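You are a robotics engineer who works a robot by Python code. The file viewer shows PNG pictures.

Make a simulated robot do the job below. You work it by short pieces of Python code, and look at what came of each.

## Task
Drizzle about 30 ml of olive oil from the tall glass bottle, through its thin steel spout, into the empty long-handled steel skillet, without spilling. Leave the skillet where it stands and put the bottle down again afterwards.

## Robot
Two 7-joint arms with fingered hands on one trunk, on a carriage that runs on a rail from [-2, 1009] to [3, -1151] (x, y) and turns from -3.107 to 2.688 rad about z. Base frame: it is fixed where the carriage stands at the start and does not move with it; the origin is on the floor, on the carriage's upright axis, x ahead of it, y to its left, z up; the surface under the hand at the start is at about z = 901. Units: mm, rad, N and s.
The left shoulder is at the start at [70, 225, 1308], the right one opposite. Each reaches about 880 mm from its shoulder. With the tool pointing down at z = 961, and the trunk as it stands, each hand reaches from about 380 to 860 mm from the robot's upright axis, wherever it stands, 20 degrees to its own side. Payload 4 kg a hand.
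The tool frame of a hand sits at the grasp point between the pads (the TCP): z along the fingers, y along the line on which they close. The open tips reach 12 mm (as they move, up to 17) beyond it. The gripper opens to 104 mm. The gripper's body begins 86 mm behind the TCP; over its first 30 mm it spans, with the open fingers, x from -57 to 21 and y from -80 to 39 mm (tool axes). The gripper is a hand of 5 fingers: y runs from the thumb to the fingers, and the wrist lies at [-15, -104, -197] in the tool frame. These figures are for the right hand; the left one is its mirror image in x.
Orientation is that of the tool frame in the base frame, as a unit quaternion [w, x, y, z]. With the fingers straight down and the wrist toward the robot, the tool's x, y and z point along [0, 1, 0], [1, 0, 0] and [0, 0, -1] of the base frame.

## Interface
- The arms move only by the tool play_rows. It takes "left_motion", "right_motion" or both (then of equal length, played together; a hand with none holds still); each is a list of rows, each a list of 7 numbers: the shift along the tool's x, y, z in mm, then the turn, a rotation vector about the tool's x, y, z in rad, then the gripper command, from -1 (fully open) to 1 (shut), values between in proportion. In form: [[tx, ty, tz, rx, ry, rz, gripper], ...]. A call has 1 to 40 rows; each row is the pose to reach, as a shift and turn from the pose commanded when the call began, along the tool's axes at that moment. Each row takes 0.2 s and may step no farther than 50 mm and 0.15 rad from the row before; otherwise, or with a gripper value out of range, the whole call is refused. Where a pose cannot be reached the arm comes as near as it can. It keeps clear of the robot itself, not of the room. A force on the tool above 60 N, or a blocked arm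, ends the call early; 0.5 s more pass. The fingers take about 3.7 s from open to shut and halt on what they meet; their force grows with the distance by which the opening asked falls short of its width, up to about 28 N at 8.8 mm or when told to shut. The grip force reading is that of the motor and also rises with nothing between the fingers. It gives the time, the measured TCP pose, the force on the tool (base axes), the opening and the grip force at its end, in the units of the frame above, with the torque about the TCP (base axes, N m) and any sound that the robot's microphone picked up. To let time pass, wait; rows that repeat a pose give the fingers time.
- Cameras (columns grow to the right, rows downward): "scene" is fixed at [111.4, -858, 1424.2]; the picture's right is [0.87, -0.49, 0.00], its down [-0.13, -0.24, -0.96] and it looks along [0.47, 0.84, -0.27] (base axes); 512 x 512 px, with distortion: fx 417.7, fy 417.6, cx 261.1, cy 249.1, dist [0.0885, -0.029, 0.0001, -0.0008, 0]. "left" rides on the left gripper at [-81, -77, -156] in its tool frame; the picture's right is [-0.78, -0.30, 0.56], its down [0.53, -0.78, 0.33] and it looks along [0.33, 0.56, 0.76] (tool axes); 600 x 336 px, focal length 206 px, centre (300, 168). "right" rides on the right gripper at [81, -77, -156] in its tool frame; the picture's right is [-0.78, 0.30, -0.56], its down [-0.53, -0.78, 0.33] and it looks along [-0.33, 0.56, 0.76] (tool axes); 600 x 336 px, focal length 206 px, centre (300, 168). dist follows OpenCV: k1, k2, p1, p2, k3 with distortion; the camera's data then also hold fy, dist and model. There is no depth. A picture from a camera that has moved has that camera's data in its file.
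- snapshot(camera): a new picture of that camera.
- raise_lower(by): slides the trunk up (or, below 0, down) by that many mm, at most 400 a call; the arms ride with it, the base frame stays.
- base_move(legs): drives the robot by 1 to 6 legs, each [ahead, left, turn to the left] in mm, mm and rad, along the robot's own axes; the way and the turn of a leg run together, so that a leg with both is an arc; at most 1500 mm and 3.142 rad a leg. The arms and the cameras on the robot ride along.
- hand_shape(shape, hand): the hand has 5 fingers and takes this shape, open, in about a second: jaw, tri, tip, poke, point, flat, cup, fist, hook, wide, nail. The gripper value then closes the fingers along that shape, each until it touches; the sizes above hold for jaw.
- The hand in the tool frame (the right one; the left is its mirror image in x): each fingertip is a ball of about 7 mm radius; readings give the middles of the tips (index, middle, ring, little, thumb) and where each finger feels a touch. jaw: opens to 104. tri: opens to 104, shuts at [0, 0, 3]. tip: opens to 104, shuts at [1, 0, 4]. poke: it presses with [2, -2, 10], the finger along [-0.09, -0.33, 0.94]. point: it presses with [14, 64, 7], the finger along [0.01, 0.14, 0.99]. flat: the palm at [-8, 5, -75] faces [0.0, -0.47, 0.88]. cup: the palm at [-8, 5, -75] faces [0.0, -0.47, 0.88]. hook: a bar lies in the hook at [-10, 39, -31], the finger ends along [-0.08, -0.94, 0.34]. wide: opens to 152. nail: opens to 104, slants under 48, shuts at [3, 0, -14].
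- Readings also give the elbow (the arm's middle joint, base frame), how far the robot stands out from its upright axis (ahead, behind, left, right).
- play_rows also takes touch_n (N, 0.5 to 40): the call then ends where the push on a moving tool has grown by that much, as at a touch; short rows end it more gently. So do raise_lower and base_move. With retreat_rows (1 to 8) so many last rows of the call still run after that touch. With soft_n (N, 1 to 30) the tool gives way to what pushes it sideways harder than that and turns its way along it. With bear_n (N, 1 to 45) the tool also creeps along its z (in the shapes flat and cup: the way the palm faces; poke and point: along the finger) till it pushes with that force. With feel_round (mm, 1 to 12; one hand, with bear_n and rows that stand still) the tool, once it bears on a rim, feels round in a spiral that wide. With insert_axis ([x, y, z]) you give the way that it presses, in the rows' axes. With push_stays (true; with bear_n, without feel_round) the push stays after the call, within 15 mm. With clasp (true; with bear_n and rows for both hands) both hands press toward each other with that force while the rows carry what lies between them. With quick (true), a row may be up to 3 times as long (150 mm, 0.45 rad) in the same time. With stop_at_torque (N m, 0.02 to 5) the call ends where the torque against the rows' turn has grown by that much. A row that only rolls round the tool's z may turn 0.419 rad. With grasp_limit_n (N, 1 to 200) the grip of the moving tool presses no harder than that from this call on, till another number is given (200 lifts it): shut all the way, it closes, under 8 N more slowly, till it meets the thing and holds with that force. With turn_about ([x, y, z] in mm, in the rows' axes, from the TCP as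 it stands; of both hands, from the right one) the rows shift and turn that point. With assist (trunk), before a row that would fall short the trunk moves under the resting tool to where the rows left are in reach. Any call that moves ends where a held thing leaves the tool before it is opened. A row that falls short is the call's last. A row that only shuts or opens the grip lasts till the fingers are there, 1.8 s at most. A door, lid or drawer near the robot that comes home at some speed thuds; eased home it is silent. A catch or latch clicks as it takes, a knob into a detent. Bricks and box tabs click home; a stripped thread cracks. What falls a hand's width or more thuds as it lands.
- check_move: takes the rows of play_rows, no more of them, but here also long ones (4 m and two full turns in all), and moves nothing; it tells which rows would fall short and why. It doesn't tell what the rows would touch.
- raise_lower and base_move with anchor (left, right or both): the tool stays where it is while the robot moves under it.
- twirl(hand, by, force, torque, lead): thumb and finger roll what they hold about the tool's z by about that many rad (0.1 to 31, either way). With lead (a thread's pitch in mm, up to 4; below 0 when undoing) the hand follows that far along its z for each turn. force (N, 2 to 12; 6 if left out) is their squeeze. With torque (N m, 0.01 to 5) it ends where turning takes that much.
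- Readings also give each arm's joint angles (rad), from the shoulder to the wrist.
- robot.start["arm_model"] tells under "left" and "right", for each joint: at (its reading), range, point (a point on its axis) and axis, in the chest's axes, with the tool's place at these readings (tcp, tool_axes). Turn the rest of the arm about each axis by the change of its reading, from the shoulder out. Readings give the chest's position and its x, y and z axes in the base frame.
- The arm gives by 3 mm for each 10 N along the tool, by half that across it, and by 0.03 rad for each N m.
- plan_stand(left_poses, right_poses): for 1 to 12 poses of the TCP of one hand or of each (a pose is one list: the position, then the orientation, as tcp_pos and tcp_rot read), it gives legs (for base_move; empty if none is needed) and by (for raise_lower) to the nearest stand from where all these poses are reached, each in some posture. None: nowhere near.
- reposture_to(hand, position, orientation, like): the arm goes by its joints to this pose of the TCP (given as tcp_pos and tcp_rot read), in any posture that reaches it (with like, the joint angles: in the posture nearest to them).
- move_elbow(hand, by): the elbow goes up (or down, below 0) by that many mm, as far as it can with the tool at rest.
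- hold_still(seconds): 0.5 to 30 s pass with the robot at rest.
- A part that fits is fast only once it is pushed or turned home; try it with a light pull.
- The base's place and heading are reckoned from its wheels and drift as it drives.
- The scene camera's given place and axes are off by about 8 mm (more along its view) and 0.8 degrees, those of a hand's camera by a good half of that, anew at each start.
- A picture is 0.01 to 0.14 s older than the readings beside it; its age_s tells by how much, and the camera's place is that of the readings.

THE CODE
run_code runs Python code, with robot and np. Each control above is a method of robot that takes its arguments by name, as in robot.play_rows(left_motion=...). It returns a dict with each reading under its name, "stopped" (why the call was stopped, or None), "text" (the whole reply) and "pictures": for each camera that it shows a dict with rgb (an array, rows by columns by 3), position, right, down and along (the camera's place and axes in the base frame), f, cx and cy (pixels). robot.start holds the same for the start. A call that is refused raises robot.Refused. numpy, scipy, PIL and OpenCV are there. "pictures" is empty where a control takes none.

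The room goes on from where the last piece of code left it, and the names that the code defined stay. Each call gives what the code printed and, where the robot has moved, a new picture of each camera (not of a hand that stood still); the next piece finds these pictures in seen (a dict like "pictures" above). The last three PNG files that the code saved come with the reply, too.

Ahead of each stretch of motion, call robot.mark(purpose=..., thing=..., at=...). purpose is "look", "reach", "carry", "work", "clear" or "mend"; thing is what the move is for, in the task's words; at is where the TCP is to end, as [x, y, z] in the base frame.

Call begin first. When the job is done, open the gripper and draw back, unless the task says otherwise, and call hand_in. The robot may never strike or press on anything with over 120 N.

Request:
begin()

```text
The code runs in /workdir/runs/start0.
time_s: 0.0
left_tcp_pos: [581.3, 99.8, 1246.2]
left_tcp_rot: [0.0, 0.707, 0.707, -0.001]
left_wrist_force: [-0.2, -1.0, -0.2]
left_wrist_torque: [0.01, 0.0, 0.02]
left_gripper_width: 103.8
left_finger_force: 0.1
left_shape: jaw
left_fingertips: [[-6.1, 58.3, 2.3], [11.3, 58.7, 3.8], [28.1, 59.9, 0.3], [43.4, 57.3, -19.0], [0.4, -59.3, 1.1]]
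left_joint angles: [1.745, 0.6, -1.384, 1.799, 1.176, -1.573, 1.162]
left_elbow: [355.9, 403.0, 1360.2]
right_tcp_pos: [358.2, -274.0, 1310.2]
right_tcp_rot: [0.001, 0.708, 0.707, 0.0]
right_wrist_force: [0.0, 1.2, 0.3]
right_wrist_torque: [0.03, -0.02, -0.01]
right_gripper_width: 103.6
right_finger_force: 0.1
right_shape: jaw
right_fingertips: [[5.6, 58.6, 3.4], [-11.1, 58.9, 4.2], [-28.4, 59.4, -0.3], [-42.6, 57.5, -18.8], [-0.6, -58.8, 2.2]]
right_joint angles: [0.319, 2.065, 0.349, 2.391, 1.89, -1.225, 0.93]
right_elbow: [33.4, -520.9, 1473.0]
trunk travel left (down, up): [-803.0, 137.0]
robot x, y, heading: [-1.8, 0.3, 0.002]
stands out: [657.0, 228.0, 1230.0, 1371.0]
chest position: [0.3, 0.1, 1308.4]
chest axes: [[1.0, 0.0, 0.0], [0.0, 1.0, 0.0], [0.0, 0.0, 1.0]]
at 0 s; pictures: scene, right, left
```

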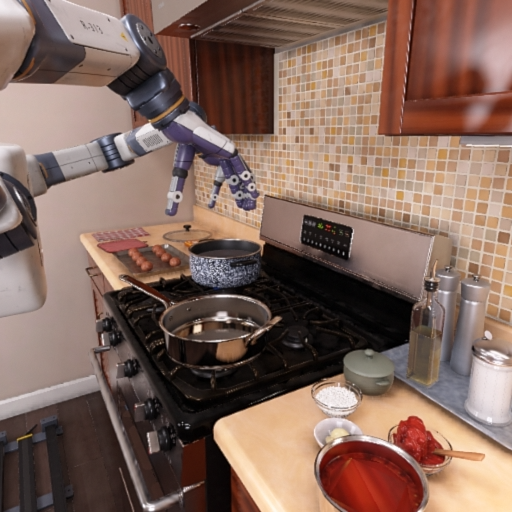

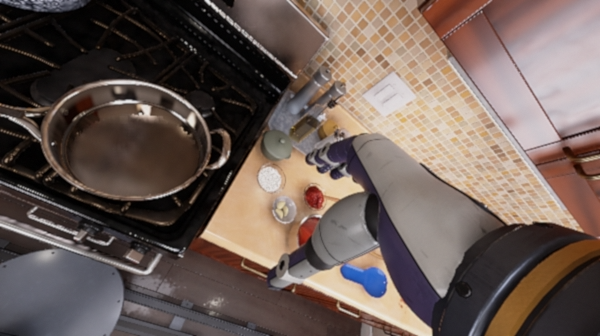

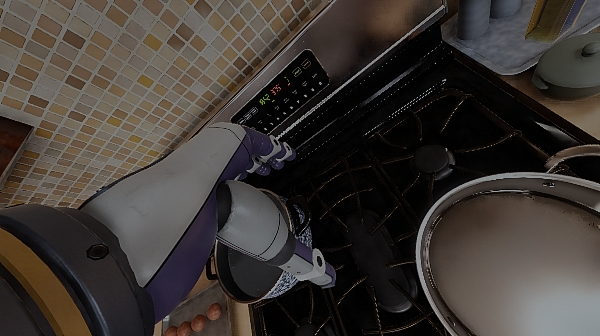

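```python
from PIL import Image
import cv2, json
st=robot.start
print(st.keys())
for k,v in st['pictures'].items():
    print(k,{a:b for a,b in v.items() if a!='rgb'})
print(st['arm_model'])
def crop(p,box,s,name):
    im=Image.fromarray(p['rgb']).crop(box); im=im.resize((int(im.width*s),int(im.height*s)),Image.BICUBIC); im.save(name)
P0=st['pictures']
crop(P0['scene'],(330,230,512,440),5,'a.png')
crop(P0['right'],(230,50,400,220),6,'b.png')
crop(P0['scene'],(0,0,512,512),2,'c.png')
```

```text
dict_keys(['stopped', 'text', 'time_s', 'left_tcp_pos', 'left_tcp_rot', 'left_wrist_force', 'left_wrist_torque', 'left_gripper_width', 'left_finger_force', 'left_shape', 'left_fingertips', 'left_joint angles', 'left_elbow', 'right_tcp_pos', 'right_tcp_rot', 'right_wrist_force', 'right_wrist_torque', 'right_gripper_width', 'right_finger_force', 'right_shape', 'right_fingertips', 'right_joint angles', 'right_elbow', 'trunk travel left (down, up)', 'robot x, y, heading', 'stands out', 'chest position', 'chest axes', 'pictures', 'arm_model'])
scene {'position': array([ 111.4, -858. , 1424.2]), 'right': array([ 0.8726, -0.4885,  0.    ]), 'down': array([-0.1325, -0.2367, -0.9625]), 'along': array([ 0.4702,  0.8399, -0.2712]), 'f': 417.7, 'cx': 261.1, 'cy': 249.1, 'fy': 417.6, 'dist': array([ 0.0885, -0.029 ,  0.0001, -0.0008,  0.    ]), 'model': 'radial', 'age_s': 0.056}
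right {'position': array([ 282. , -191.9, 1466.8]), 'right': array([ 0.296 , -0.7759,  0.5573]), 'down': array([-0.7765, -0.5352, -0.3326]), 'along': array([ 0.5562, -0.3343, -0.7608]), 'f': 205.9, 'cx': 300.0, 'cy': 168.0, 'age_s': 0.035}
left {'position': array([ 503.8,   18.8, 1400.8]), 'right': array([-0.2937, -0.7768, -0.557 ]), 'down': array([-0.7777,  0.533 , -0.3333]), 'along': array([ 0.5559,  0.3353, -0.7606]), 'f': 205.9, 'cx': 300.0, 'cy': 168.0, 'age_s': 0.041}
{'left': {'at': [1.7455, 0.60074, -1.38352, 1.79891, 1.1767, -1.57219, 1.16274], 'range': [[-1.15192, 2.96706], [-0.40143, 2.56563], [-2.56563, 2.56563], [0.03491, 2.51327], [-2.86234, 2.86234], [-2.00713, 2.00713], [-3.00197, 3.00197]], 'point': [[70.0, 155.0, 0.0], [70.0, 225.0, 0.0], [152.8, 282.7, 14.6], [356.4, 401.0, 54.4], [407.1, 314.4, 83.0], [476.2, 114.8, 135.3], [509.3, 114.8, 91.4]], 'axis': [[0.0, -1.0, 0.0], [-0.1738, 0.0, 0.9848], [-0.8123, -0.5653, -0.1434], [0.2745, -0.1536, -0.9492], [-0.3176, 0.9173, -0.2403], [-0.7326, -0.3983, -0.5519], [-0.6015, -0.0005, 0.7988]], 'slides': [False, False, False, False, False, False, False], 'tcp': [580.6, 99.9, -62.0], 'tool_axes': [[-0.0015, 1.0, -0.0006], [1.0, 0.0015, -0.0003], [-0.0003, -0.0006, -1.0]]}, 'right': {'at': [0.32027, 2.06438, 0.34907, 2.39023, 1.89002, -1.22557, 0.92974], 'range': [[-1.15192, 2.96706], [-0.40143, 2.56563], [-2.56563, 2.56563], [0.03491, 2.51327], [-2.86234, 2.86234], [-2.00713, 2.00713], [-3.00197, 3.00197]], 'point': [[70.0, -155.0, 0.0], [70.0, -225.0, 0.0], [54.7, -314.8, 45.9], [35.2, -521.2, 164.5], [111.7, -453.6, 186.2], [253.8, -289.5, 201.1], [286.9, -289.5, 157.2]], 'axis': [[0.0, -1.0, 0.0], [-0.9492, 0.0, -0.3148], [-0.1491, -0.8806, 0.4497], [-0.5851, 0.4452, 0.6778], [0.6531, 0.7542, 0.0684], [0.64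, -0.598, 0.4824], [0.6019, -0.0001, -0.7986]], 'slides': [False, False, False, False, False, False, False], 'tcp': [358.3, -274.5, 3.8], 'tool_axes': [[0.0, 1.0, -0.0001], [1.0, 0.0, 0.0001], [0.0001, -0.0001, -1.0]]}}
at 0 s; pictures: a.png, b.png, c.png
```

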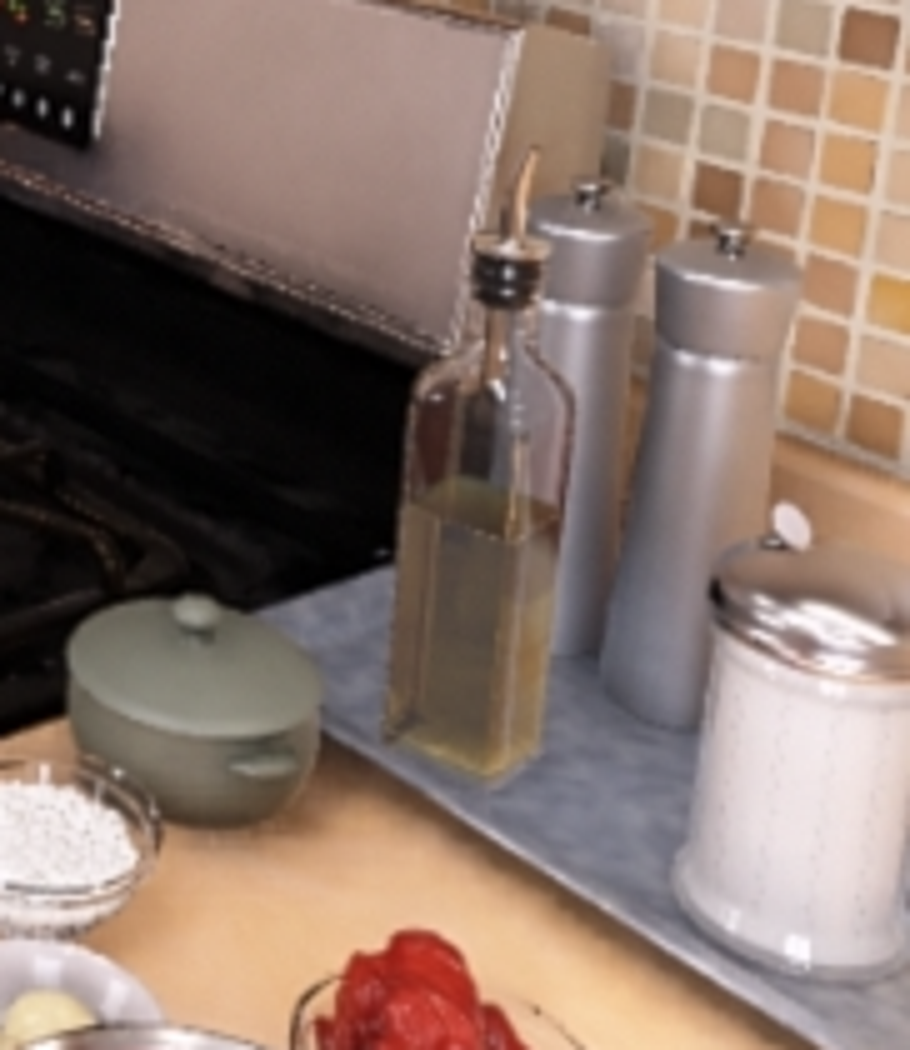

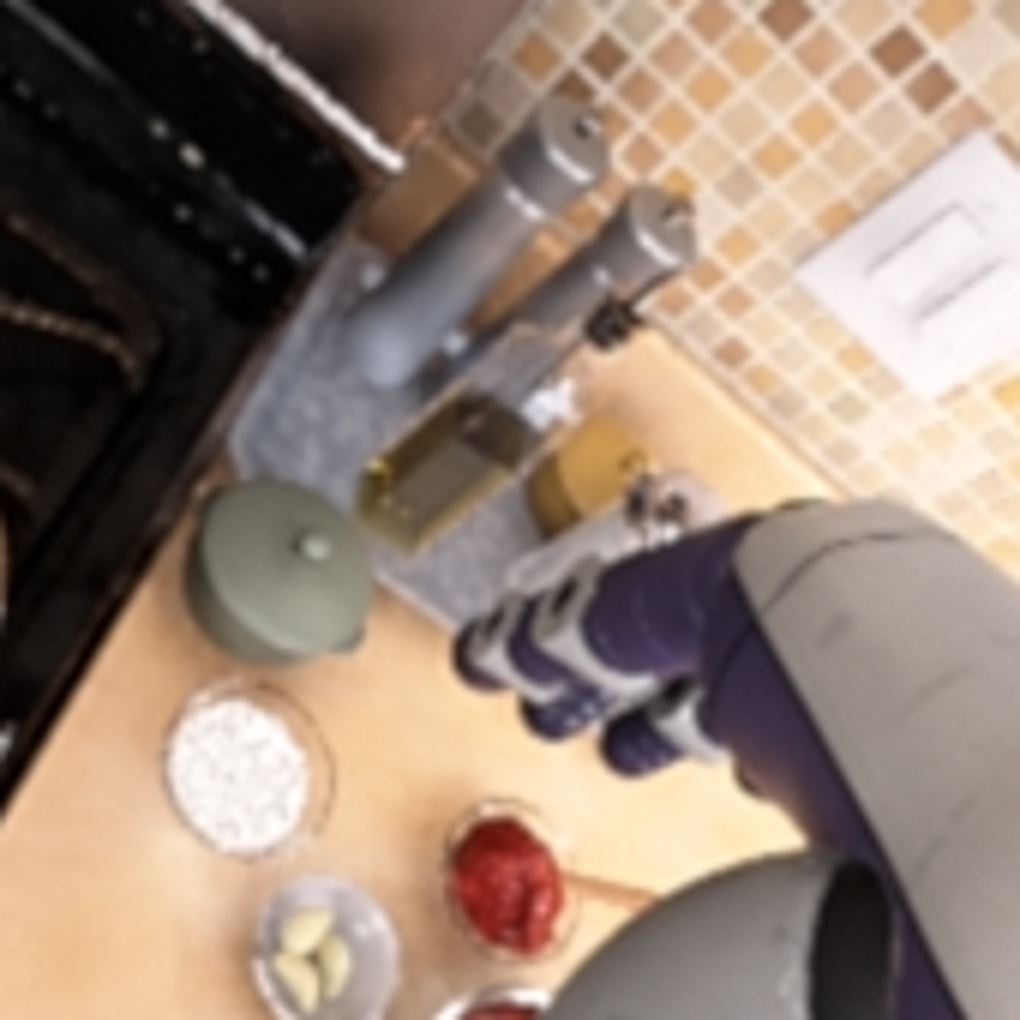

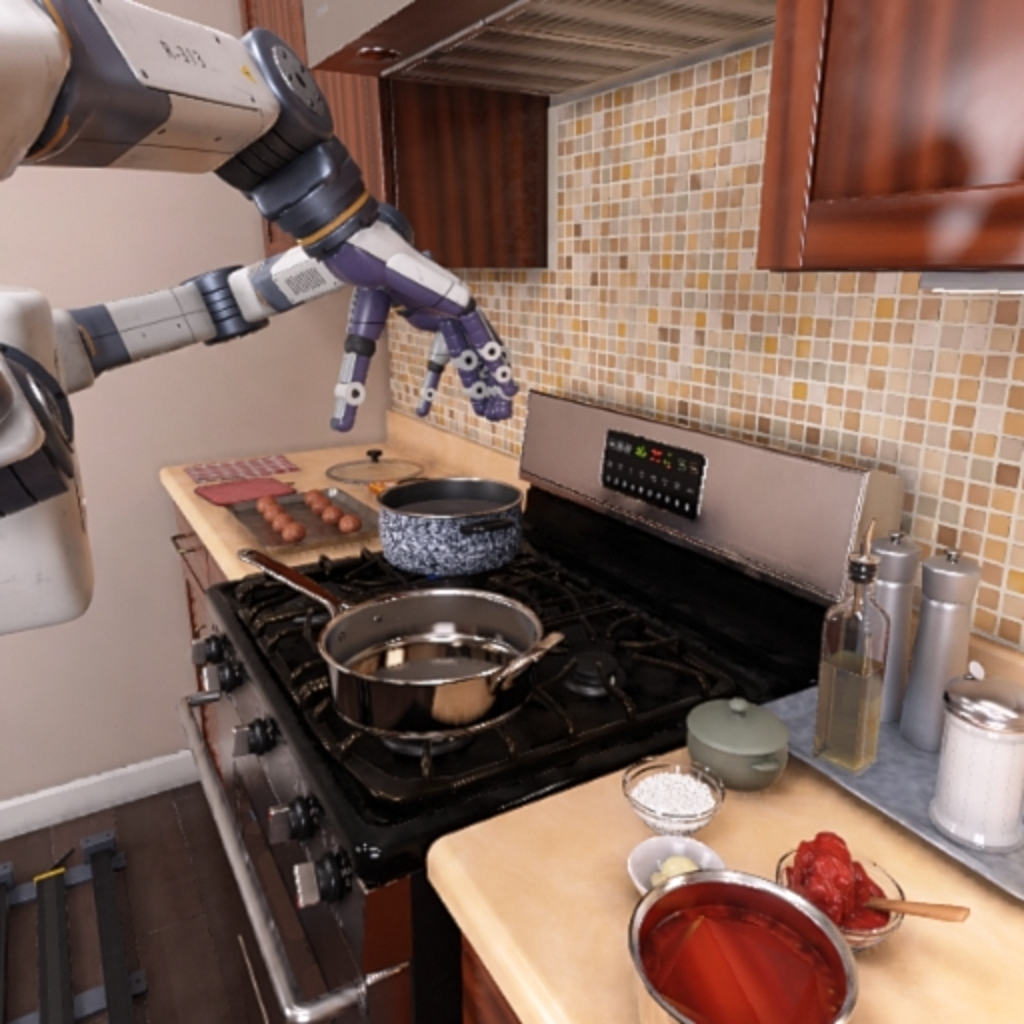

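```python
from scipy.spatial.transform import Rotation as Rot
def Rc(p): return np.array([p['right'],p['down'],p['along']]).T
def ray(p,u,v):
    if 'dist' in p:
        K=np.array([[p['f'],0,p['cx']],[0,p['fy'],p['cy']],[0,0,1]])
        x,y=cv2.undistortPoints(np.array([[[u,v]]],float),K,np.array(p['dist']))[0,0]
    else: x,y=(u-p['cx'])/p['f'],(v-p['cy'])/p['f']
    d=Rc(p)@np.array([x,y,1]); return np.array(p['position'],float),d/np.linalg.norm(d)
def proj(p,X):
    X=np.atleast_2d(np.array(X,float)); c=(X-p['position'])@Rc(p)
    x=c[:,0]/c[:,2]; y=c[:,1]/c[:,2]
    if 'dist' in p:
        k1,k2,p1,p2,k3=p['dist']; r2=x*x+y*y; k=1+k1*r2+k2*r2*r2
        x,y=x*k+2*p1*x*y+p2*(r2+2*x*x), y*k+p1*(r2+2*y*y)+2*p2*x*y
    return np.stack([p['f']*x+p['cx'],p.get('fy',p['f'])*y+p['cy']],1)
def tri(*obs):
    A=np.zeros((3,3));b=np.zeros(3);rs=[ray(*o) for o in obs]
    for o,d in rs:
        M=np.eye(3)-np.outer(d,d);A+=M;b+=M@o
    X=np.linalg.solve(A,b)
    return X.round(1),[round(float(np.linalg.norm(np.cross(X-o,d))),1) for o,d in rs]
def onz(p,u,v,z):
    o,d=ray(p,u,v); return (o+d*(z-o[2])/d[2]).round(1)
S,Rr,L=P0['scene'],P0['right'],P0['left']
a=lambda x,y:(S,330+x/5-.5,230+y/5-.5)
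b=lambda x,y:(Rr,230+x/6-.5,50+y/6-.5)
print('green knob',tri(a(196,610),b(314,546)))
print('mill1 top',tri(a(591,190),b(588,124)))
print('mill2 top',tri(a(731,235),b(680,212)))
print('cap',tri(a(508,275),b(610,325)))
print('spout tip',tri(a(535,150),b(668,272)))
print('corner front right',tri(a(490,785),b(410,555)))
print('corner front left',tri(a(385,738),b(352,515)))
def Q(q): return Rot.from_quat([q[1],q[2],q[3],q[0]]).as_matrix()
for h in ['right','left']:
    T=np.array(st[h+'_fingertips'])@Q(st[h+'_tcp_rot']).T+st[h+'_tcp_pos']
    print(h,proj(S,T).round(1), proj(P0[h],T).round(1))
crop(S,(150,140,280,230),7,'a.png')
crop(S,(100,260,300,390),5,'b.png')
crop(Rr,(0,50,250,230),4,'c.png')
```

```text
green knob (array([ 663.9, -309. , 1003.5]), [1.3, 1.3])
mill1 top (array([ 874.9, -304.8, 1142.4]), [0.2, 0.2])
mill2 top (array([ 872.9, -369.2, 1142.9]), [0.1, 0.1])
cap (array([ 764.4, -354.6, 1140. ]), [0.5, 0.5])
spout tip (array([ 767.3, -354.5, 1184.2]), [6.4, 6.4])
corner front right (array([ 754.5, -379.6,  939. ]), [1.3, 1.3])
corner front left (array([ 748.5, -336.2,  939.1]), [4.4, 4.4])
right [[247.7 207.3]
 [252.8 209.4]
 [258.3 208.2]
 [261.8 197.5]
 [177.9 214. ]] [[309.5 158.3]
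 [320.5 166.6]
 [334.6 173.2]
 [355.6 176.2]
 [274.9 276.8]]
left [[259.6 202.7]
 [256.5 202.3]
 [253.9 200.1]
 [250.4 192.3]
 [217.2 205.5]] [[290.1 155.5]
 [278.8 164.5]
 [265.4 170.6]
 [243.2 174.3]
 [323.9 275.2]]
at 0 s; pictures: a.png, b.png, c.png
```

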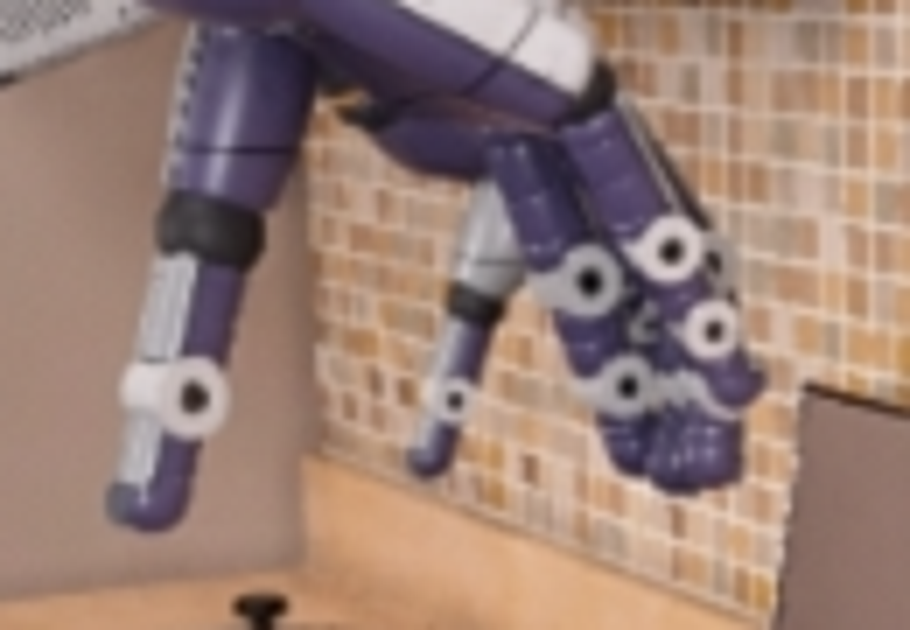

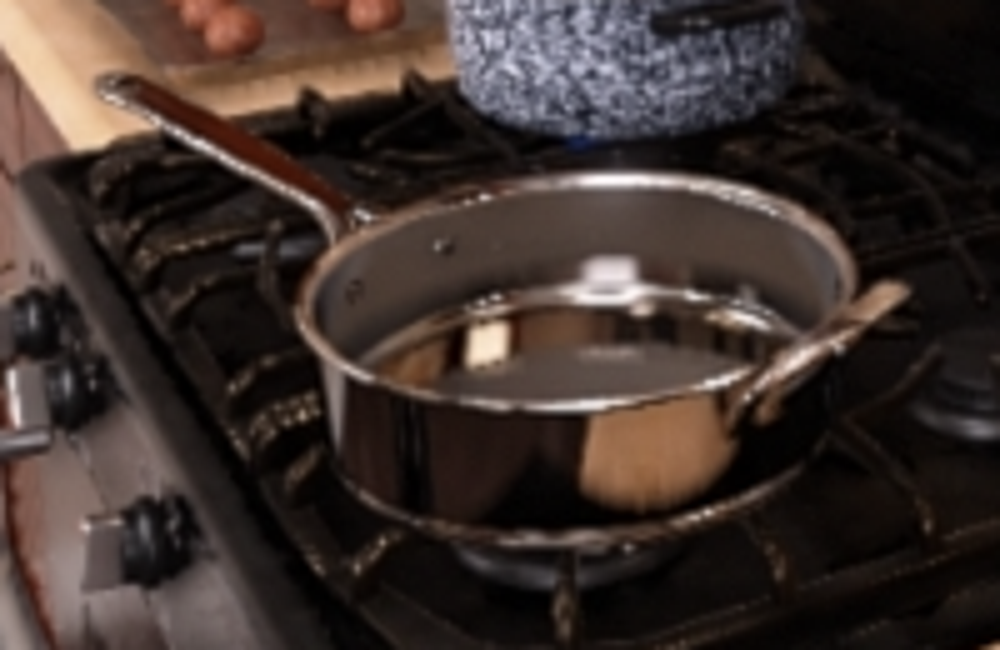

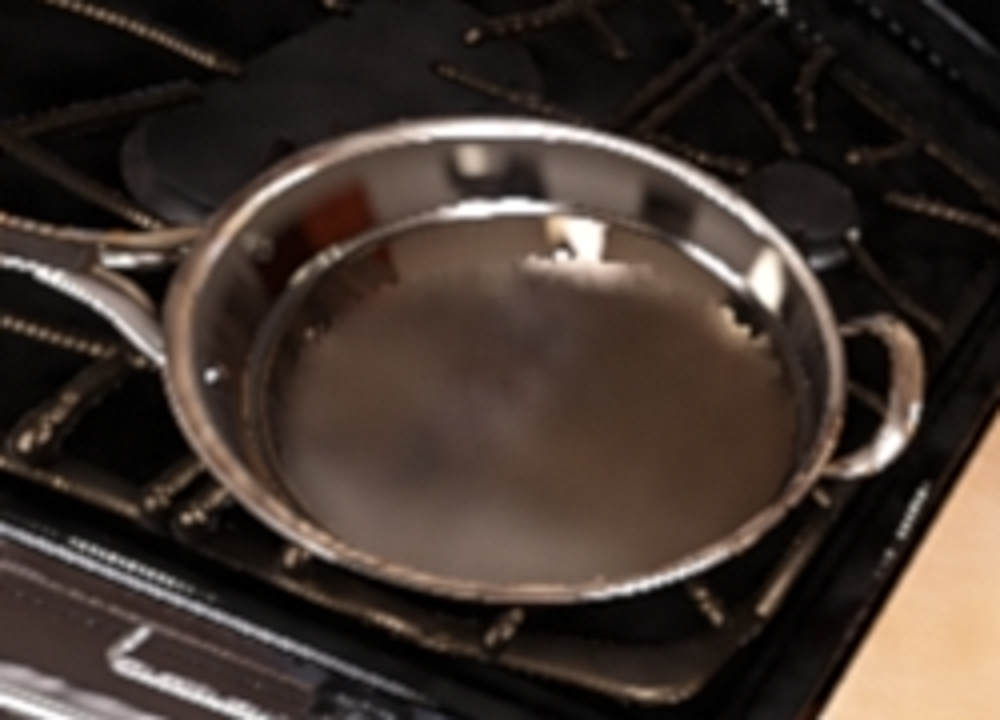

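```python
from scipy.optimize import least_squares
def adj(p,x):
    q=dict(p); R=Rot.from_rotvec(x[3:6]).as_matrix()@Rc(p)
    q['position']=np.array(p['position'])+x[:3]; q['right'],q['down'],q['along']=R.T; return q
def tips(r,h): return np.array(r[h+'_fingertips'])@Q(r[h+'_tcp_rot']).T+r[h+'_tcp_pos']
known=[(tips(st,'right')[4],(170.9,211.0)),(tips(st,'left')[4],(210.8,204.9)),(tips(st,'right')[3],(255.3,194.2))]
pairs=[(a(196,610),b(314,546)),(a(591,190),b(588,124)),(a(731,235),b(680,212)),(a(508,275),b(610,325))]
rimS=[(100+x/5-.5,260+y/5-.5) for x,y in [(305,310),(330,355),(400,390),(500,405),(600,405),(700,388),(848,275),(820,225),(740,192),(620,178),(520,184),(420,208),(335,255)]]
rimR=[(x/4-.5,50+y/4-.5) for x,y in [(178,330),(210,245),(300,165),(400,132),(500,127),(600,140),(700,182),(790,260),(835,370),(820,465),(750,535),(650,582),(540,596),(420,580),(320,545),(220,460)]]
rimL=[(418,252),(424,220),(445,196),(480,180),(520,175),(560,177),(595,184),(428,290),(447,325)]
def rimres(p,pts,c):
    return [np.linalg.norm((lambda o,d:o+d*(c[2]-o[2])/d[2])(*ray(p,u,v))[:2]-c[:2])-c[3] for u,v in pts]
def res(x):
    s=adj(S,x[:6]); r=adj(Rr,x[6:12]); l=adj(L,x[12:18]); c=x[18:22]; X=x[22:].reshape(-1,3)
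    o=list(x[:3]/8)+list(x[3:6]/.012)+list(x[6:9]/4)+list(x[9:12]/.007)+list(x[12:15]/4)+list(x[15:18]/.007)
    for P,uv in known: o+=list((proj(s,P)[0]-uv)/.8)
    for (A,B),P in zip(pairs,X): o+=list((proj(s,P)[0]-A[1:])/.5)+list((proj(r,P)[0]-B[1:])/.5)
    o+=list(np.array(rimres(s,rimS,c))/2)+list(np.array(rimres(r,rimR,c))/2)+list(np.array(rimres(l,rimL,c))/3)
    return np.array(o)
x0=np.r_[np.zeros(18),[450,-50,1020,130],np.concatenate([tri(*p)[0] for p in pairs])]
f=least_squares(res,x0); np.set_printoptions(suppress=True,precision=3,linewidth=150)
print(f.cost,f.x[:6],f.x[6:12],f.x[12:18],f.x[18:22],f.x[22:].reshape(-1,3),sep='\n')
xs=f.x[:6]; S2=adj(S,xs); R2=adj(Rr,f.x[6:12]); L2=adj(L,f.x[12:18])
a=lambda x,y:(S2,330+x/5-.5,230+y/5-.5)
b=lambda x,y:(R2,230+x/6-.5,50+y/6-.5)
print('spout tip',tri(a(535,150),b(668,272)))
print('corner front right',tri(a(490,785),b(410,555)))
print('corner front left',tri(a(385,738),b(352,515)))
crop(L,(420,0,600,120),5,'a.png')
im=np.array(Image.open('a.png')).astype(float); Image.fromarray((255*(im/255)**.6).astype(np.uint8)).save('a.png')
crop(S,(400,250,460,320),14,'b.png')
crop(Rr,(310,70,360,120),18,'c.png')
```

```text
5.900156530769391
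[ 1.131 -1.655 -6.867  0.005  0.002 -0.014]
[1.057 1.865 1.516 0.002 0.    0.001]
[-1.564 -1.172 -0.799 -0.001  0.002 -0.   ]
[ 459.419  -52.398 1020.291  121.187]
[[ 677.133 -309.432  992.368]
 [ 897.228 -305.449 1131.577]
 [ 893.504 -371.575 1132.206]
 [ 781.27  -356.709 1130.407]]
spout tip (array([ 784.5, -356.8, 1175.3]), [6.1, 6.1])
corner front right (array([ 768.9, -381.3,  926.4]), [0.5, 0.5])
corner front left (array([ 763.5, -336.9,  926.2]), [3.3, 3.3])
at 0 s; pictures: a.png, b.png, c.png
```

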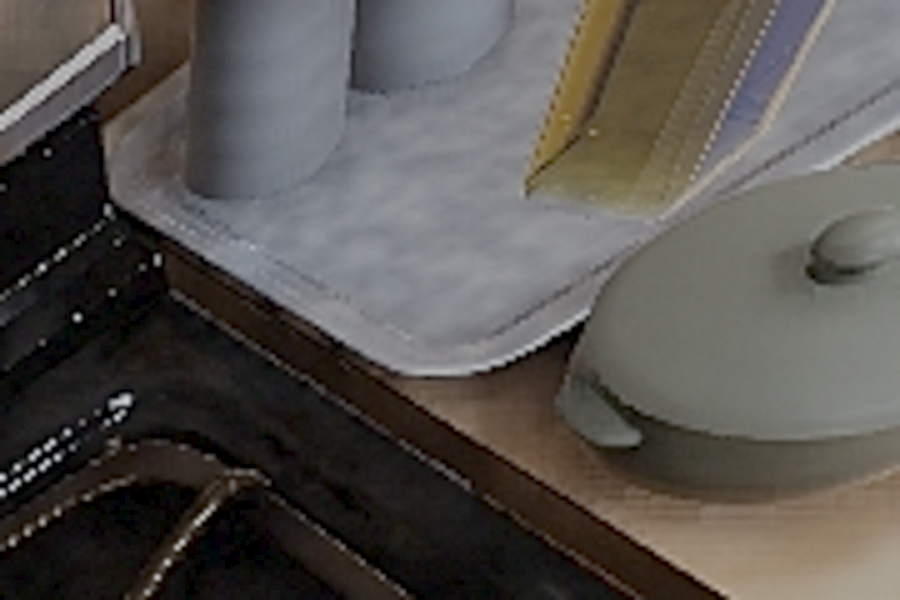

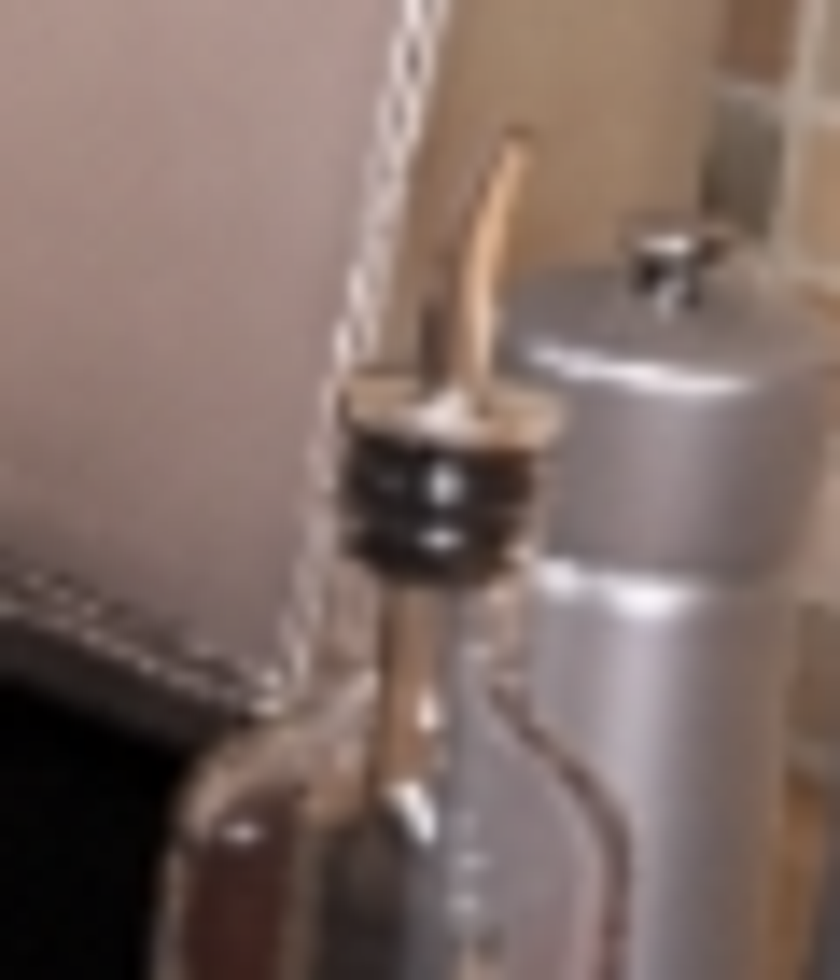

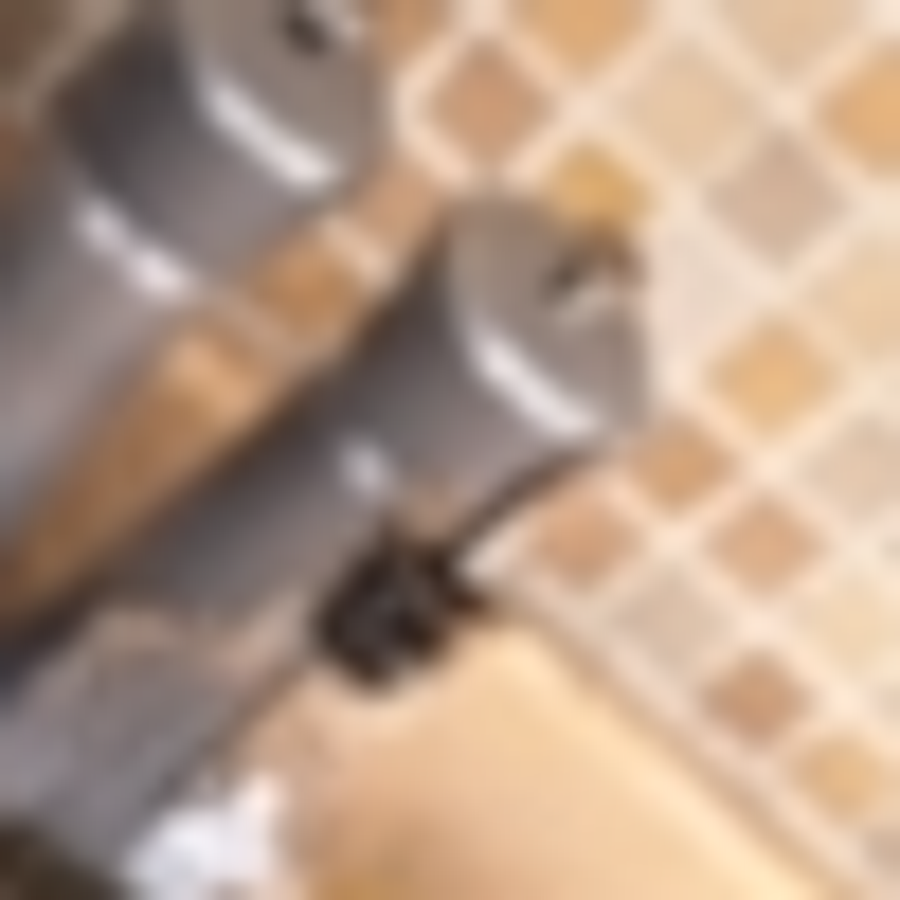

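```python
A_=lambda x,y:(330+x/5-.5,230+y/5-.5); B_=lambda x,y:(230+x/6-.5,50+y/6-.5); L_=lambda x,y:(420+x/5-.5,y/5-.5)
pts=[dict(s=A_(196,610),r=B_(314,546),l=L_(856,240)),dict(s=A_(591,190),r=B_(588,124)),dict(s=A_(731,235),r=B_(680,212)),dict(s=(436.5,259.2),r=(342.3,94.8))]
def corners(bx):
    cx,cy,z,yaw,wx,wy=bx[:6]; Rz=Rot.from_rotvec([0,0,yaw]).as_matrix()
    return {k:np.array([cx,cy,z])+Rz@np.array([i*wx/2,j*wy/2,0]) for k,(i,j) in dict(fl=(-1,1),fr=(-1,-1),bl=(1,1),br=(1,-1)).items()}
cobs=[('s','fr',A_(490,787)),('s','fl',A_(383,738)),('s','br',A_(543,750)),('r','fr',B_(410,557)),('l','bl',L_(525,197)),('l','fl',L_(662,220)),('l','fr',L_(770,128))]
def res(x):
    C=dict(s=adj(S,x[:6]),r=adj(Rr,x[6:12]),l=adj(L,x[12:18])); c=x[18:22]; bx=x[22:29]; X=x[29:].reshape(-1,3)
    o=list(x[:3]/8)+list(x[3:6]/.012)+list(x[6:9]/4)+list(x[9:12]/.007)+list(x[12:15]/4)+list(x[15:18]/.007)
    for P,uv in known: o+=list((proj(C['s'],P)[0]-uv)/.8)
    for d,P in zip(pts,X):
        for k,uv in d.items(): o+=list((proj(C[k],P)[0]-uv)/.5)
    cs=corners(bx)
    for k,n,uv in cobs: o+=list((proj(C[k],cs[n])[0]-uv)/.8)
    for k,uv in (('s',A_(508,275)),('r',B_(610,325))): o+=list((proj(C[k],[bx[0],bx[1],bx[6]])[0]-uv)/.5)
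    o+=list(np.array(rimres(C['s'],rimS,c))/2)+list(np.array(rimres(C['r'],rimR,c))/2)+list(np.array(rimres(C['l'],rimL,c))/3)
    return np.array(o)
x0=np.r_[f.x[:22],[781,-357,920,0,40,50,1130],f.x[22:31],[785,-357,1175]]
g=least_squares(res,x0)
print(g.cost,g.x[:6],g.x[6:12],g.x[12:18],g.x[18:22],g.x[22:29],g.x[29:].reshape(-1,3),sep='\n')
print(res(g.x)[18:60].round(1))
xs=g.x[:6]; S2=adj(S,xs); R2=adj(Rr,g.x[6:12]); L2=adj(L,g.x[12:18])
zb=g.x[24]
for n,uv in dict(sugarL=A_(675,890),sugarF=A_(800,978),mill2L=A_(600,680),mill2F=A_(670,728)).items(): print(n,onz(S2,*uv,zb))
print('sugar top',tri((S2,*A_(825,590)),(R2,*B_(672,510))))
print('salt',tri((S2,336.5,397),(R2,*B_(238,772))))
print('tomato',tri((S2,412,422),(R2,*B_(505,865))))
print('counter corner',onz(S2,214,426,zb-10),onz(R2,200,237,zb-10))
print('cabinet corner',tri((S2,378.5,134),(R2,418,8)))
```

```text
25.9339442147102
[ 2.016 -0.889 -8.405  0.007  0.001 -0.013]
[ 1.283  2.389  4.671 -0.001  0.002  0.002]
[-3.084 -1.139  0.169 -0.002 -0.001 -0.004]
[ 459.266  -52.527 1021.218  121.29 ]
[ 779.905 -356.965  928.615    0.238   43.398   43.726 1132.107]
[[ 679.212 -308.253  992.781]
 [ 896.731 -304.845 1132.923]
 [ 892.905 -370.93  1133.522]
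 [ 783.23  -358.858 1180.176]]
[-0.2  0.   0.4 -0.2 -0.2 -0.1  1.2 -0.4 -0.9 -1.1  0.6  0.8  0.3 -0.5 -0.7  0.5  0.5 -1.  -1.3  0.9 -1.3  2.4  3.  -2.1 -0.1  0.3  0.3  0.9 -0.9
 -1.  -0.3  1.2 -0.1 -0.6 -0.8  0.6 -0.1 -1.1  0.2 -0.4 -0.2  0.9]
sugarL [ 770.2 -457.4  928.6]
sugarF [ 764.4 -507.2  928.6]
mill2L [ 871.5 -352.2  928.6]
mill2F [ 864.1 -389.8  928.6]
sugar top (array([ 808.3, -474.3, 1048.2]), [1.6, 1.6])
salt (array([ 572.1, -338.7,  944.5]), [0.2, 0.2])
tomato (array([ 595.6, -482.8,  977.9]), [3.4, 3.4])
counter corner [ 357.5 -266.5  918.6] [ 356.  -255.9  918.6]
cabinet corner (array([ 676.6, -295.8, 1414.4]), [2.2, 2.2])
at 0 s; pictures: none, as the robot has not moved
```

```python
from PIL import ImageDraw
from scipy.spatial.transform import Slerp
def overlay(p,box,s,lines,name,gamma=1):
    rgb=(255*(p['rgb']/255.)**gamma).astype(np.uint8)
    im=Image.fromarray(rgb).crop(box); im=im.resize((int(im.width*s),int(im.height*s)),Image.BICUBIC); d=ImageDraw.Draw(im)
    for ln in lines:
        uv=(proj(p,ln)+.5-np.array(box[:2]))*s
        d.line([tuple(q) for q in uv],fill=(0,255,0),width=1)
    im.save(name)
def boxlines(bx,hs):
    c=corners(bx); ring=np.array([c[k] for k in ('fl','fr','br','bl','fl')])
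    return [ring+[0,0,h] for h in hs]+[np.array([q+[0,0,hs[0]],q+[0,0,hs[-1]]]) for q in ring[:4]]+[np.array([[bx[0],bx[1],bx[2]+200],[bx[0],bx[1],bx[2]+252]])]
bx=g.x[22:29]
overlay(S2,(380,245,470,400),6,boxlines(bx,[0,105,155]),'a.png')
overlay(R2,(270,80,360,160),10,boxlines(bx,[0,105,155]),'b.png')
def rv(v): return Rot.from_rotvec(v).as_matrix()
def graspR(yaw,th):
    fw=np.array([np.cos(yaw),np.sin(yaw),0]); up=np.array([0,0,1.])
    z=fw*np.cos(th)-up*np.sin(th); x=up*np.cos(th)+fw*np.sin(th)
    return np.array([x,np.cross(z,x),z]).T
def rows_from(cur,poses,grip):
    R0,p0=cur; gs=np.broadcast_to(grip,(len(poses),))
    return [[float(v) for v in np.r_[R0.T@(p-p0),Rot.from_matrix(R0.T@R).as_rotvec(),gg]] for (R,p),gg in zip(poses,gs)]
AM=st['arm_model']['right']
def fk(q,chest=np.array([0,0,1308.4])):
    R=np.eye(3);t=np.zeros(3);P=[]
    for i in range(7):
        pt=np.array(AM['point'][i]);Ri=rv(np.array(AM['axis'][i])*(q[i]-AM['at'][i]))
        P.append(R@pt+t+chest); t=R@(pt-Ri@pt)+t; R=R@Ri
    return R@np.array(AM['tool_axes']).T,R@np.array(AM['tcp'])+t+chest,np.array(P)
lo,hi=np.array(AM['range']).T
def ik(R,p,q0):
    def r(q):
        Rq,pq,_=fk(q); return np.r_[(pq-p),200*Rot.from_matrix(R.T@Rq).as_rotvec(),2*(q-q0)]
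    s=least_squares(r,np.clip(q0,lo+1e-3,hi-1e-3),bounds=(lo,hi)); return s.x,np.linalg.norm(s.fun[:6])
cur=(Q(st['right_tcp_rot']),np.array(st['right_tcp_pos']))
th=np.radians(20); Rg=graspR(.22,th); pg=np.array([785,-356,1035.])
print(Rot.from_matrix(cur[0].T@Rg).as_rotvec())
sl=Slerp([0,1],Rot.from_matrix([cur[0],Rg])); q=np.array(AM['at'])
pre=pg-Rg[:,2]*100+[0,0,10]
poses=[(sl(t).as_matrix(),cur[1]+(pre-cur[1])*t) for t in np.linspace(0,1,9)[1:]]+[(Rg,pg)]
for R,p in poses:
    q,e=ik(R,p,q); print(p.round(),q.round(2),round(e,1),fk(q)[2][3].round(),fk(q)[2][5].round())
qg=q
print(robot.check_move(right_motion=rows_from(cur,poses,-.5))['text'])
```

```text
[-0.815  1.022  1.169]
[ 400. -287. 1281.] [ 0.29  1.96  0.22  2.43  1.61 -1.14  1.17] 0.0 [  51. -539. 1440.] [ 273. -309. 1464.]
[ 442. -300. 1252.] [ 0.22  1.83  0.13  2.43  1.3  -1.09  1.42] 0.0 [  70. -553. 1401.] [ 294. -324. 1418.]
[ 484. -312. 1224.] [ 0.02  1.75  0.14  2.4   0.98 -1.03  1.7 ] 0.0 [  88. -559. 1372.] [ 316. -334. 1370.]
[ 526. -325. 1195.] [-0.31  1.79  0.27  2.34  0.64 -0.94  2.11] 0.0 [ 113. -556. 1378.] [ 342. -338. 1321.]
[ 568. -338. 1166.] [-0.67  1.88  0.42  2.24  0.33 -0.93  2.57] 0.0 [ 154. -546. 1385.] [ 371. -338. 1272.]
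[ 610. -351. 1137.] [-0.97  2.    0.56  2.11  0.13 -1.    2.98] 0.0 [ 204. -530. 1380.] [ 404. -334. 1223.]
[ 651. -364. 1108.] [-1.15  2.04  0.75  1.95  0.23 -0.98  3.  ] 31.0 [ 229. -521. 1363.] [ 447. -339. 1215.]
[ 693. -377. 1079.] [-1.15  2.16  0.74  1.75  0.48 -0.88  3.  ] 74.1 [ 259. -500. 1376.] [ 498. -350. 1224.]
[ 785. -356. 1035.] [-1.15  2.57  0.48  1.35  0.92 -0.57  3.  ] 102.7 [ 342. -403. 1410.] [ 593. -334. 1223.]
right hand would fall short: row 7, 8, 9 (row 7: joint 1, 7 at its end (1 is at the shoulder); short by 32.0 mm and 0.14 rad; another posture of the arm reaches the last pose; with assist the robot looks for a place from which the rows are in reach)
right fingertips at the last pose, as now bent (base frame): [[802.0, -411.0, 1040.0], [798.0, -413.0, 1024.0], [788.0, -415.0, 1009.0], [766.0, -418.0, 1002.0], [774.0, -298.0, 1035.0]]
at 0 s; pictures: scene, a.png, b.png
```

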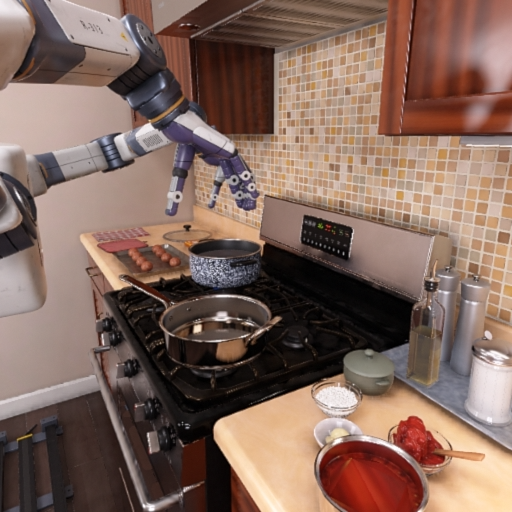

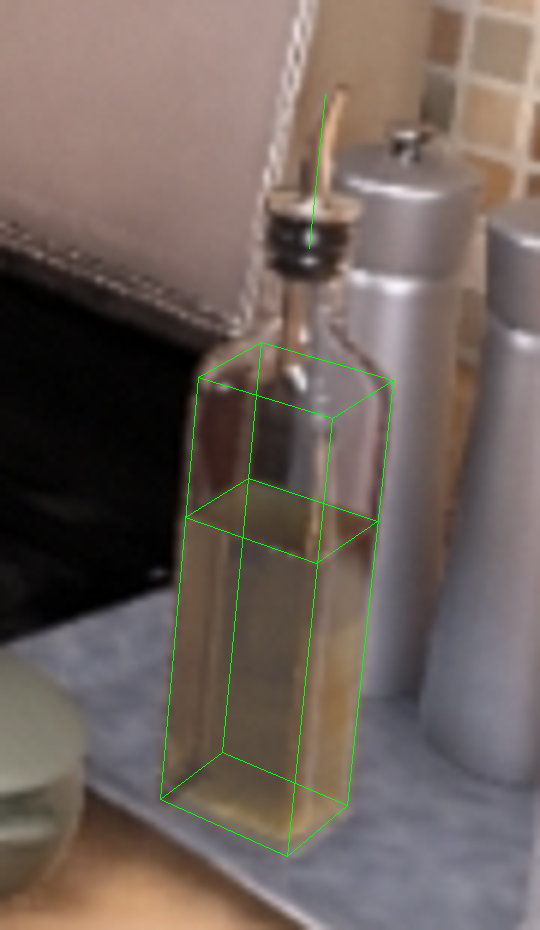

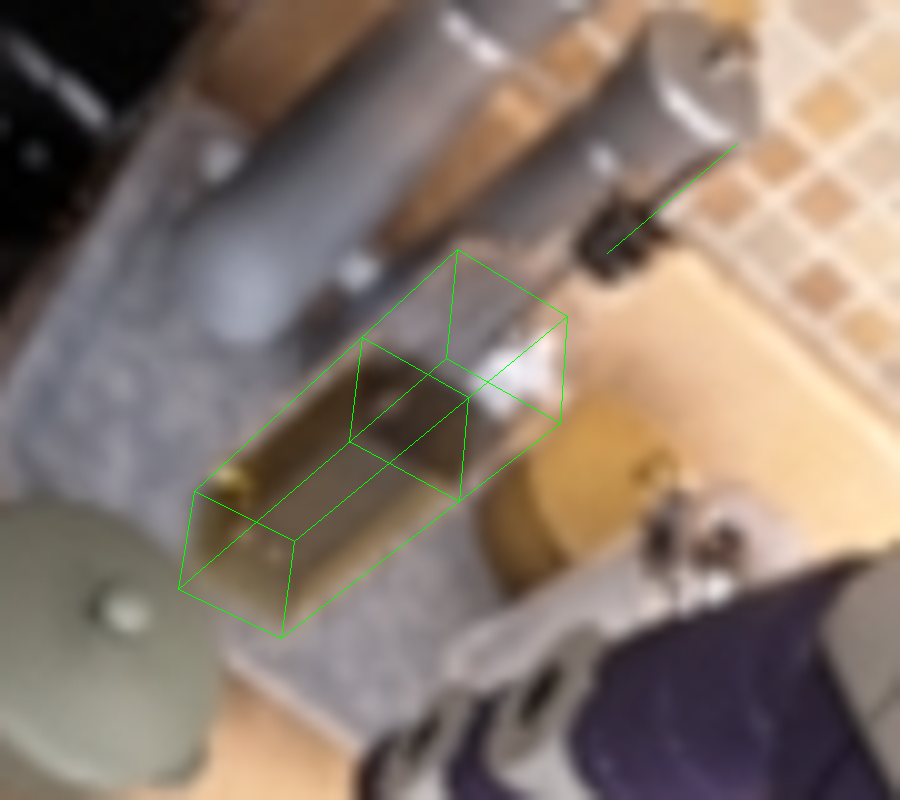

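```python
rng=np.random.default_rng(0)
def ik2(R,p,q0,chest=np.array([0,0,1308.4]),w=.3):
    def r(q):
        Rq,pq,_=fk(q,chest); return np.r_[(pq-p),200*Rot.from_matrix(R.T@Rq).as_rotvec(),w*(q-q0)]
    s=least_squares(r,np.clip(q0,lo+1e-3,hi-1e-3),bounds=(lo,hi),max_nfev=60); return s.x,np.linalg.norm(s.fun[:6])
def allik(R,p,n=40,chest=np.array([0,0,1308.4])):
    out=[]
    for i in range(n):
        q,e=ik2(R,p,rng.uniform(lo,hi),chest)
        if e<1: out.append(q)
    out.sort(key=lambda q:(q[5]>0,q[0]))
    return out
import time;t=time.time()
for q in allik(Rg,pg,50): print(q.round(2),fk(q)[2][3].round())
print(time.time()-t)
```

```text
[ 0.55  0.22 -0.09  1.26 -0.52 -0.69  2.13] [ 260. -296. 1035.]
[ 0.57 -0.04  0.28  1.26 -0.55 -0.55  1.73] [ 270. -218. 1033.]
[ 0.58 -0.08  0.34  1.26 -0.55 -0.52  1.65] [ 273. -205. 1036.]
[ 0.6   0.42 -0.4   1.26 -0.45 -0.79  2.42] [ 263. -356. 1060.]
[ 0.73 -0.31  0.76  1.26 -0.4  -0.39  1.06] [ 299. -135. 1073.]
[ 0.74  0.6  -0.79  1.26 -0.34 -0.88  2.7 ] [ 275. -405. 1105.]
[ 0.77  0.62 -0.85  1.26 -0.32 -0.89  2.75] [ 278. -410. 1112.]
[ 0.85 -0.4   1.01  1.26 -0.21 -0.34  0.65] [ 317. -108. 1105.]
[ 0.9   0.69 -1.1   1.26 -0.25 -0.93  2.9 ] [ 289. -427. 1144.]
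[ 0.92  0.7  -1.15  1.26 -0.23 -0.93  2.93] [ 292. -430. 1150.]
[ 0.99  0.72 -1.27  1.26 -0.2  -0.95  3.  ] [ 298. -434. 1166.]
[ 0.99  0.72 -1.27  1.26 -0.2  -0.95  3.  ] [ 298. -434. 1166.]
[ 0.99  0.72 -1.27  1.26 -0.2  -0.95  3.  ] [ 298. -434. 1166.]
[ 1.28  0.73 -1.78  1.26 -0.05 -0.98 -3.  ] [ 324. -437. 1228.]
[ 1.28  0.73 -1.78  1.26 -0.05 -0.98 -3.  ] [ 324. -437. 1228.]
[ 1.47 -0.4   2.13  1.26  0.53 -0.48 -1.02] [ 387. -108. 1267.]
[ 1.67 -0.22  2.57  1.26  0.55 -0.63 -1.47] [ 404. -162. 1324.]
[ 0.56  0.29 -0.2   1.26  2.64  0.73 -0.91] [ 260. -319. 1042.]
[ 0.56 -0.01  0.23  1.26  2.59  0.56 -1.36] [ 268. -227. 1031.]
[ 0.67 -0.23  0.61  1.26  2.67  0.43 -1.85] [ 289. -157. 1056.]
[ 0.71 -0.29  0.72  1.26  2.72  0.4  -2.02] [ 297. -140. 1069.]
[ 0.84  0.66 -0.99  1.26  2.86  0.91 -0.31] [ 284. -421. 1130.]
[ 0.84  0.66 -0.99  1.26  2.86  0.91 -0.31] [ 284. -421. 1130.]
[ 1.67 -0.22  2.57  1.26 -2.59  0.63  1.67] [ 404. -162. 1324.]
2.446013927459717
at 0 s; pictures: none, as the robot has not moved
```

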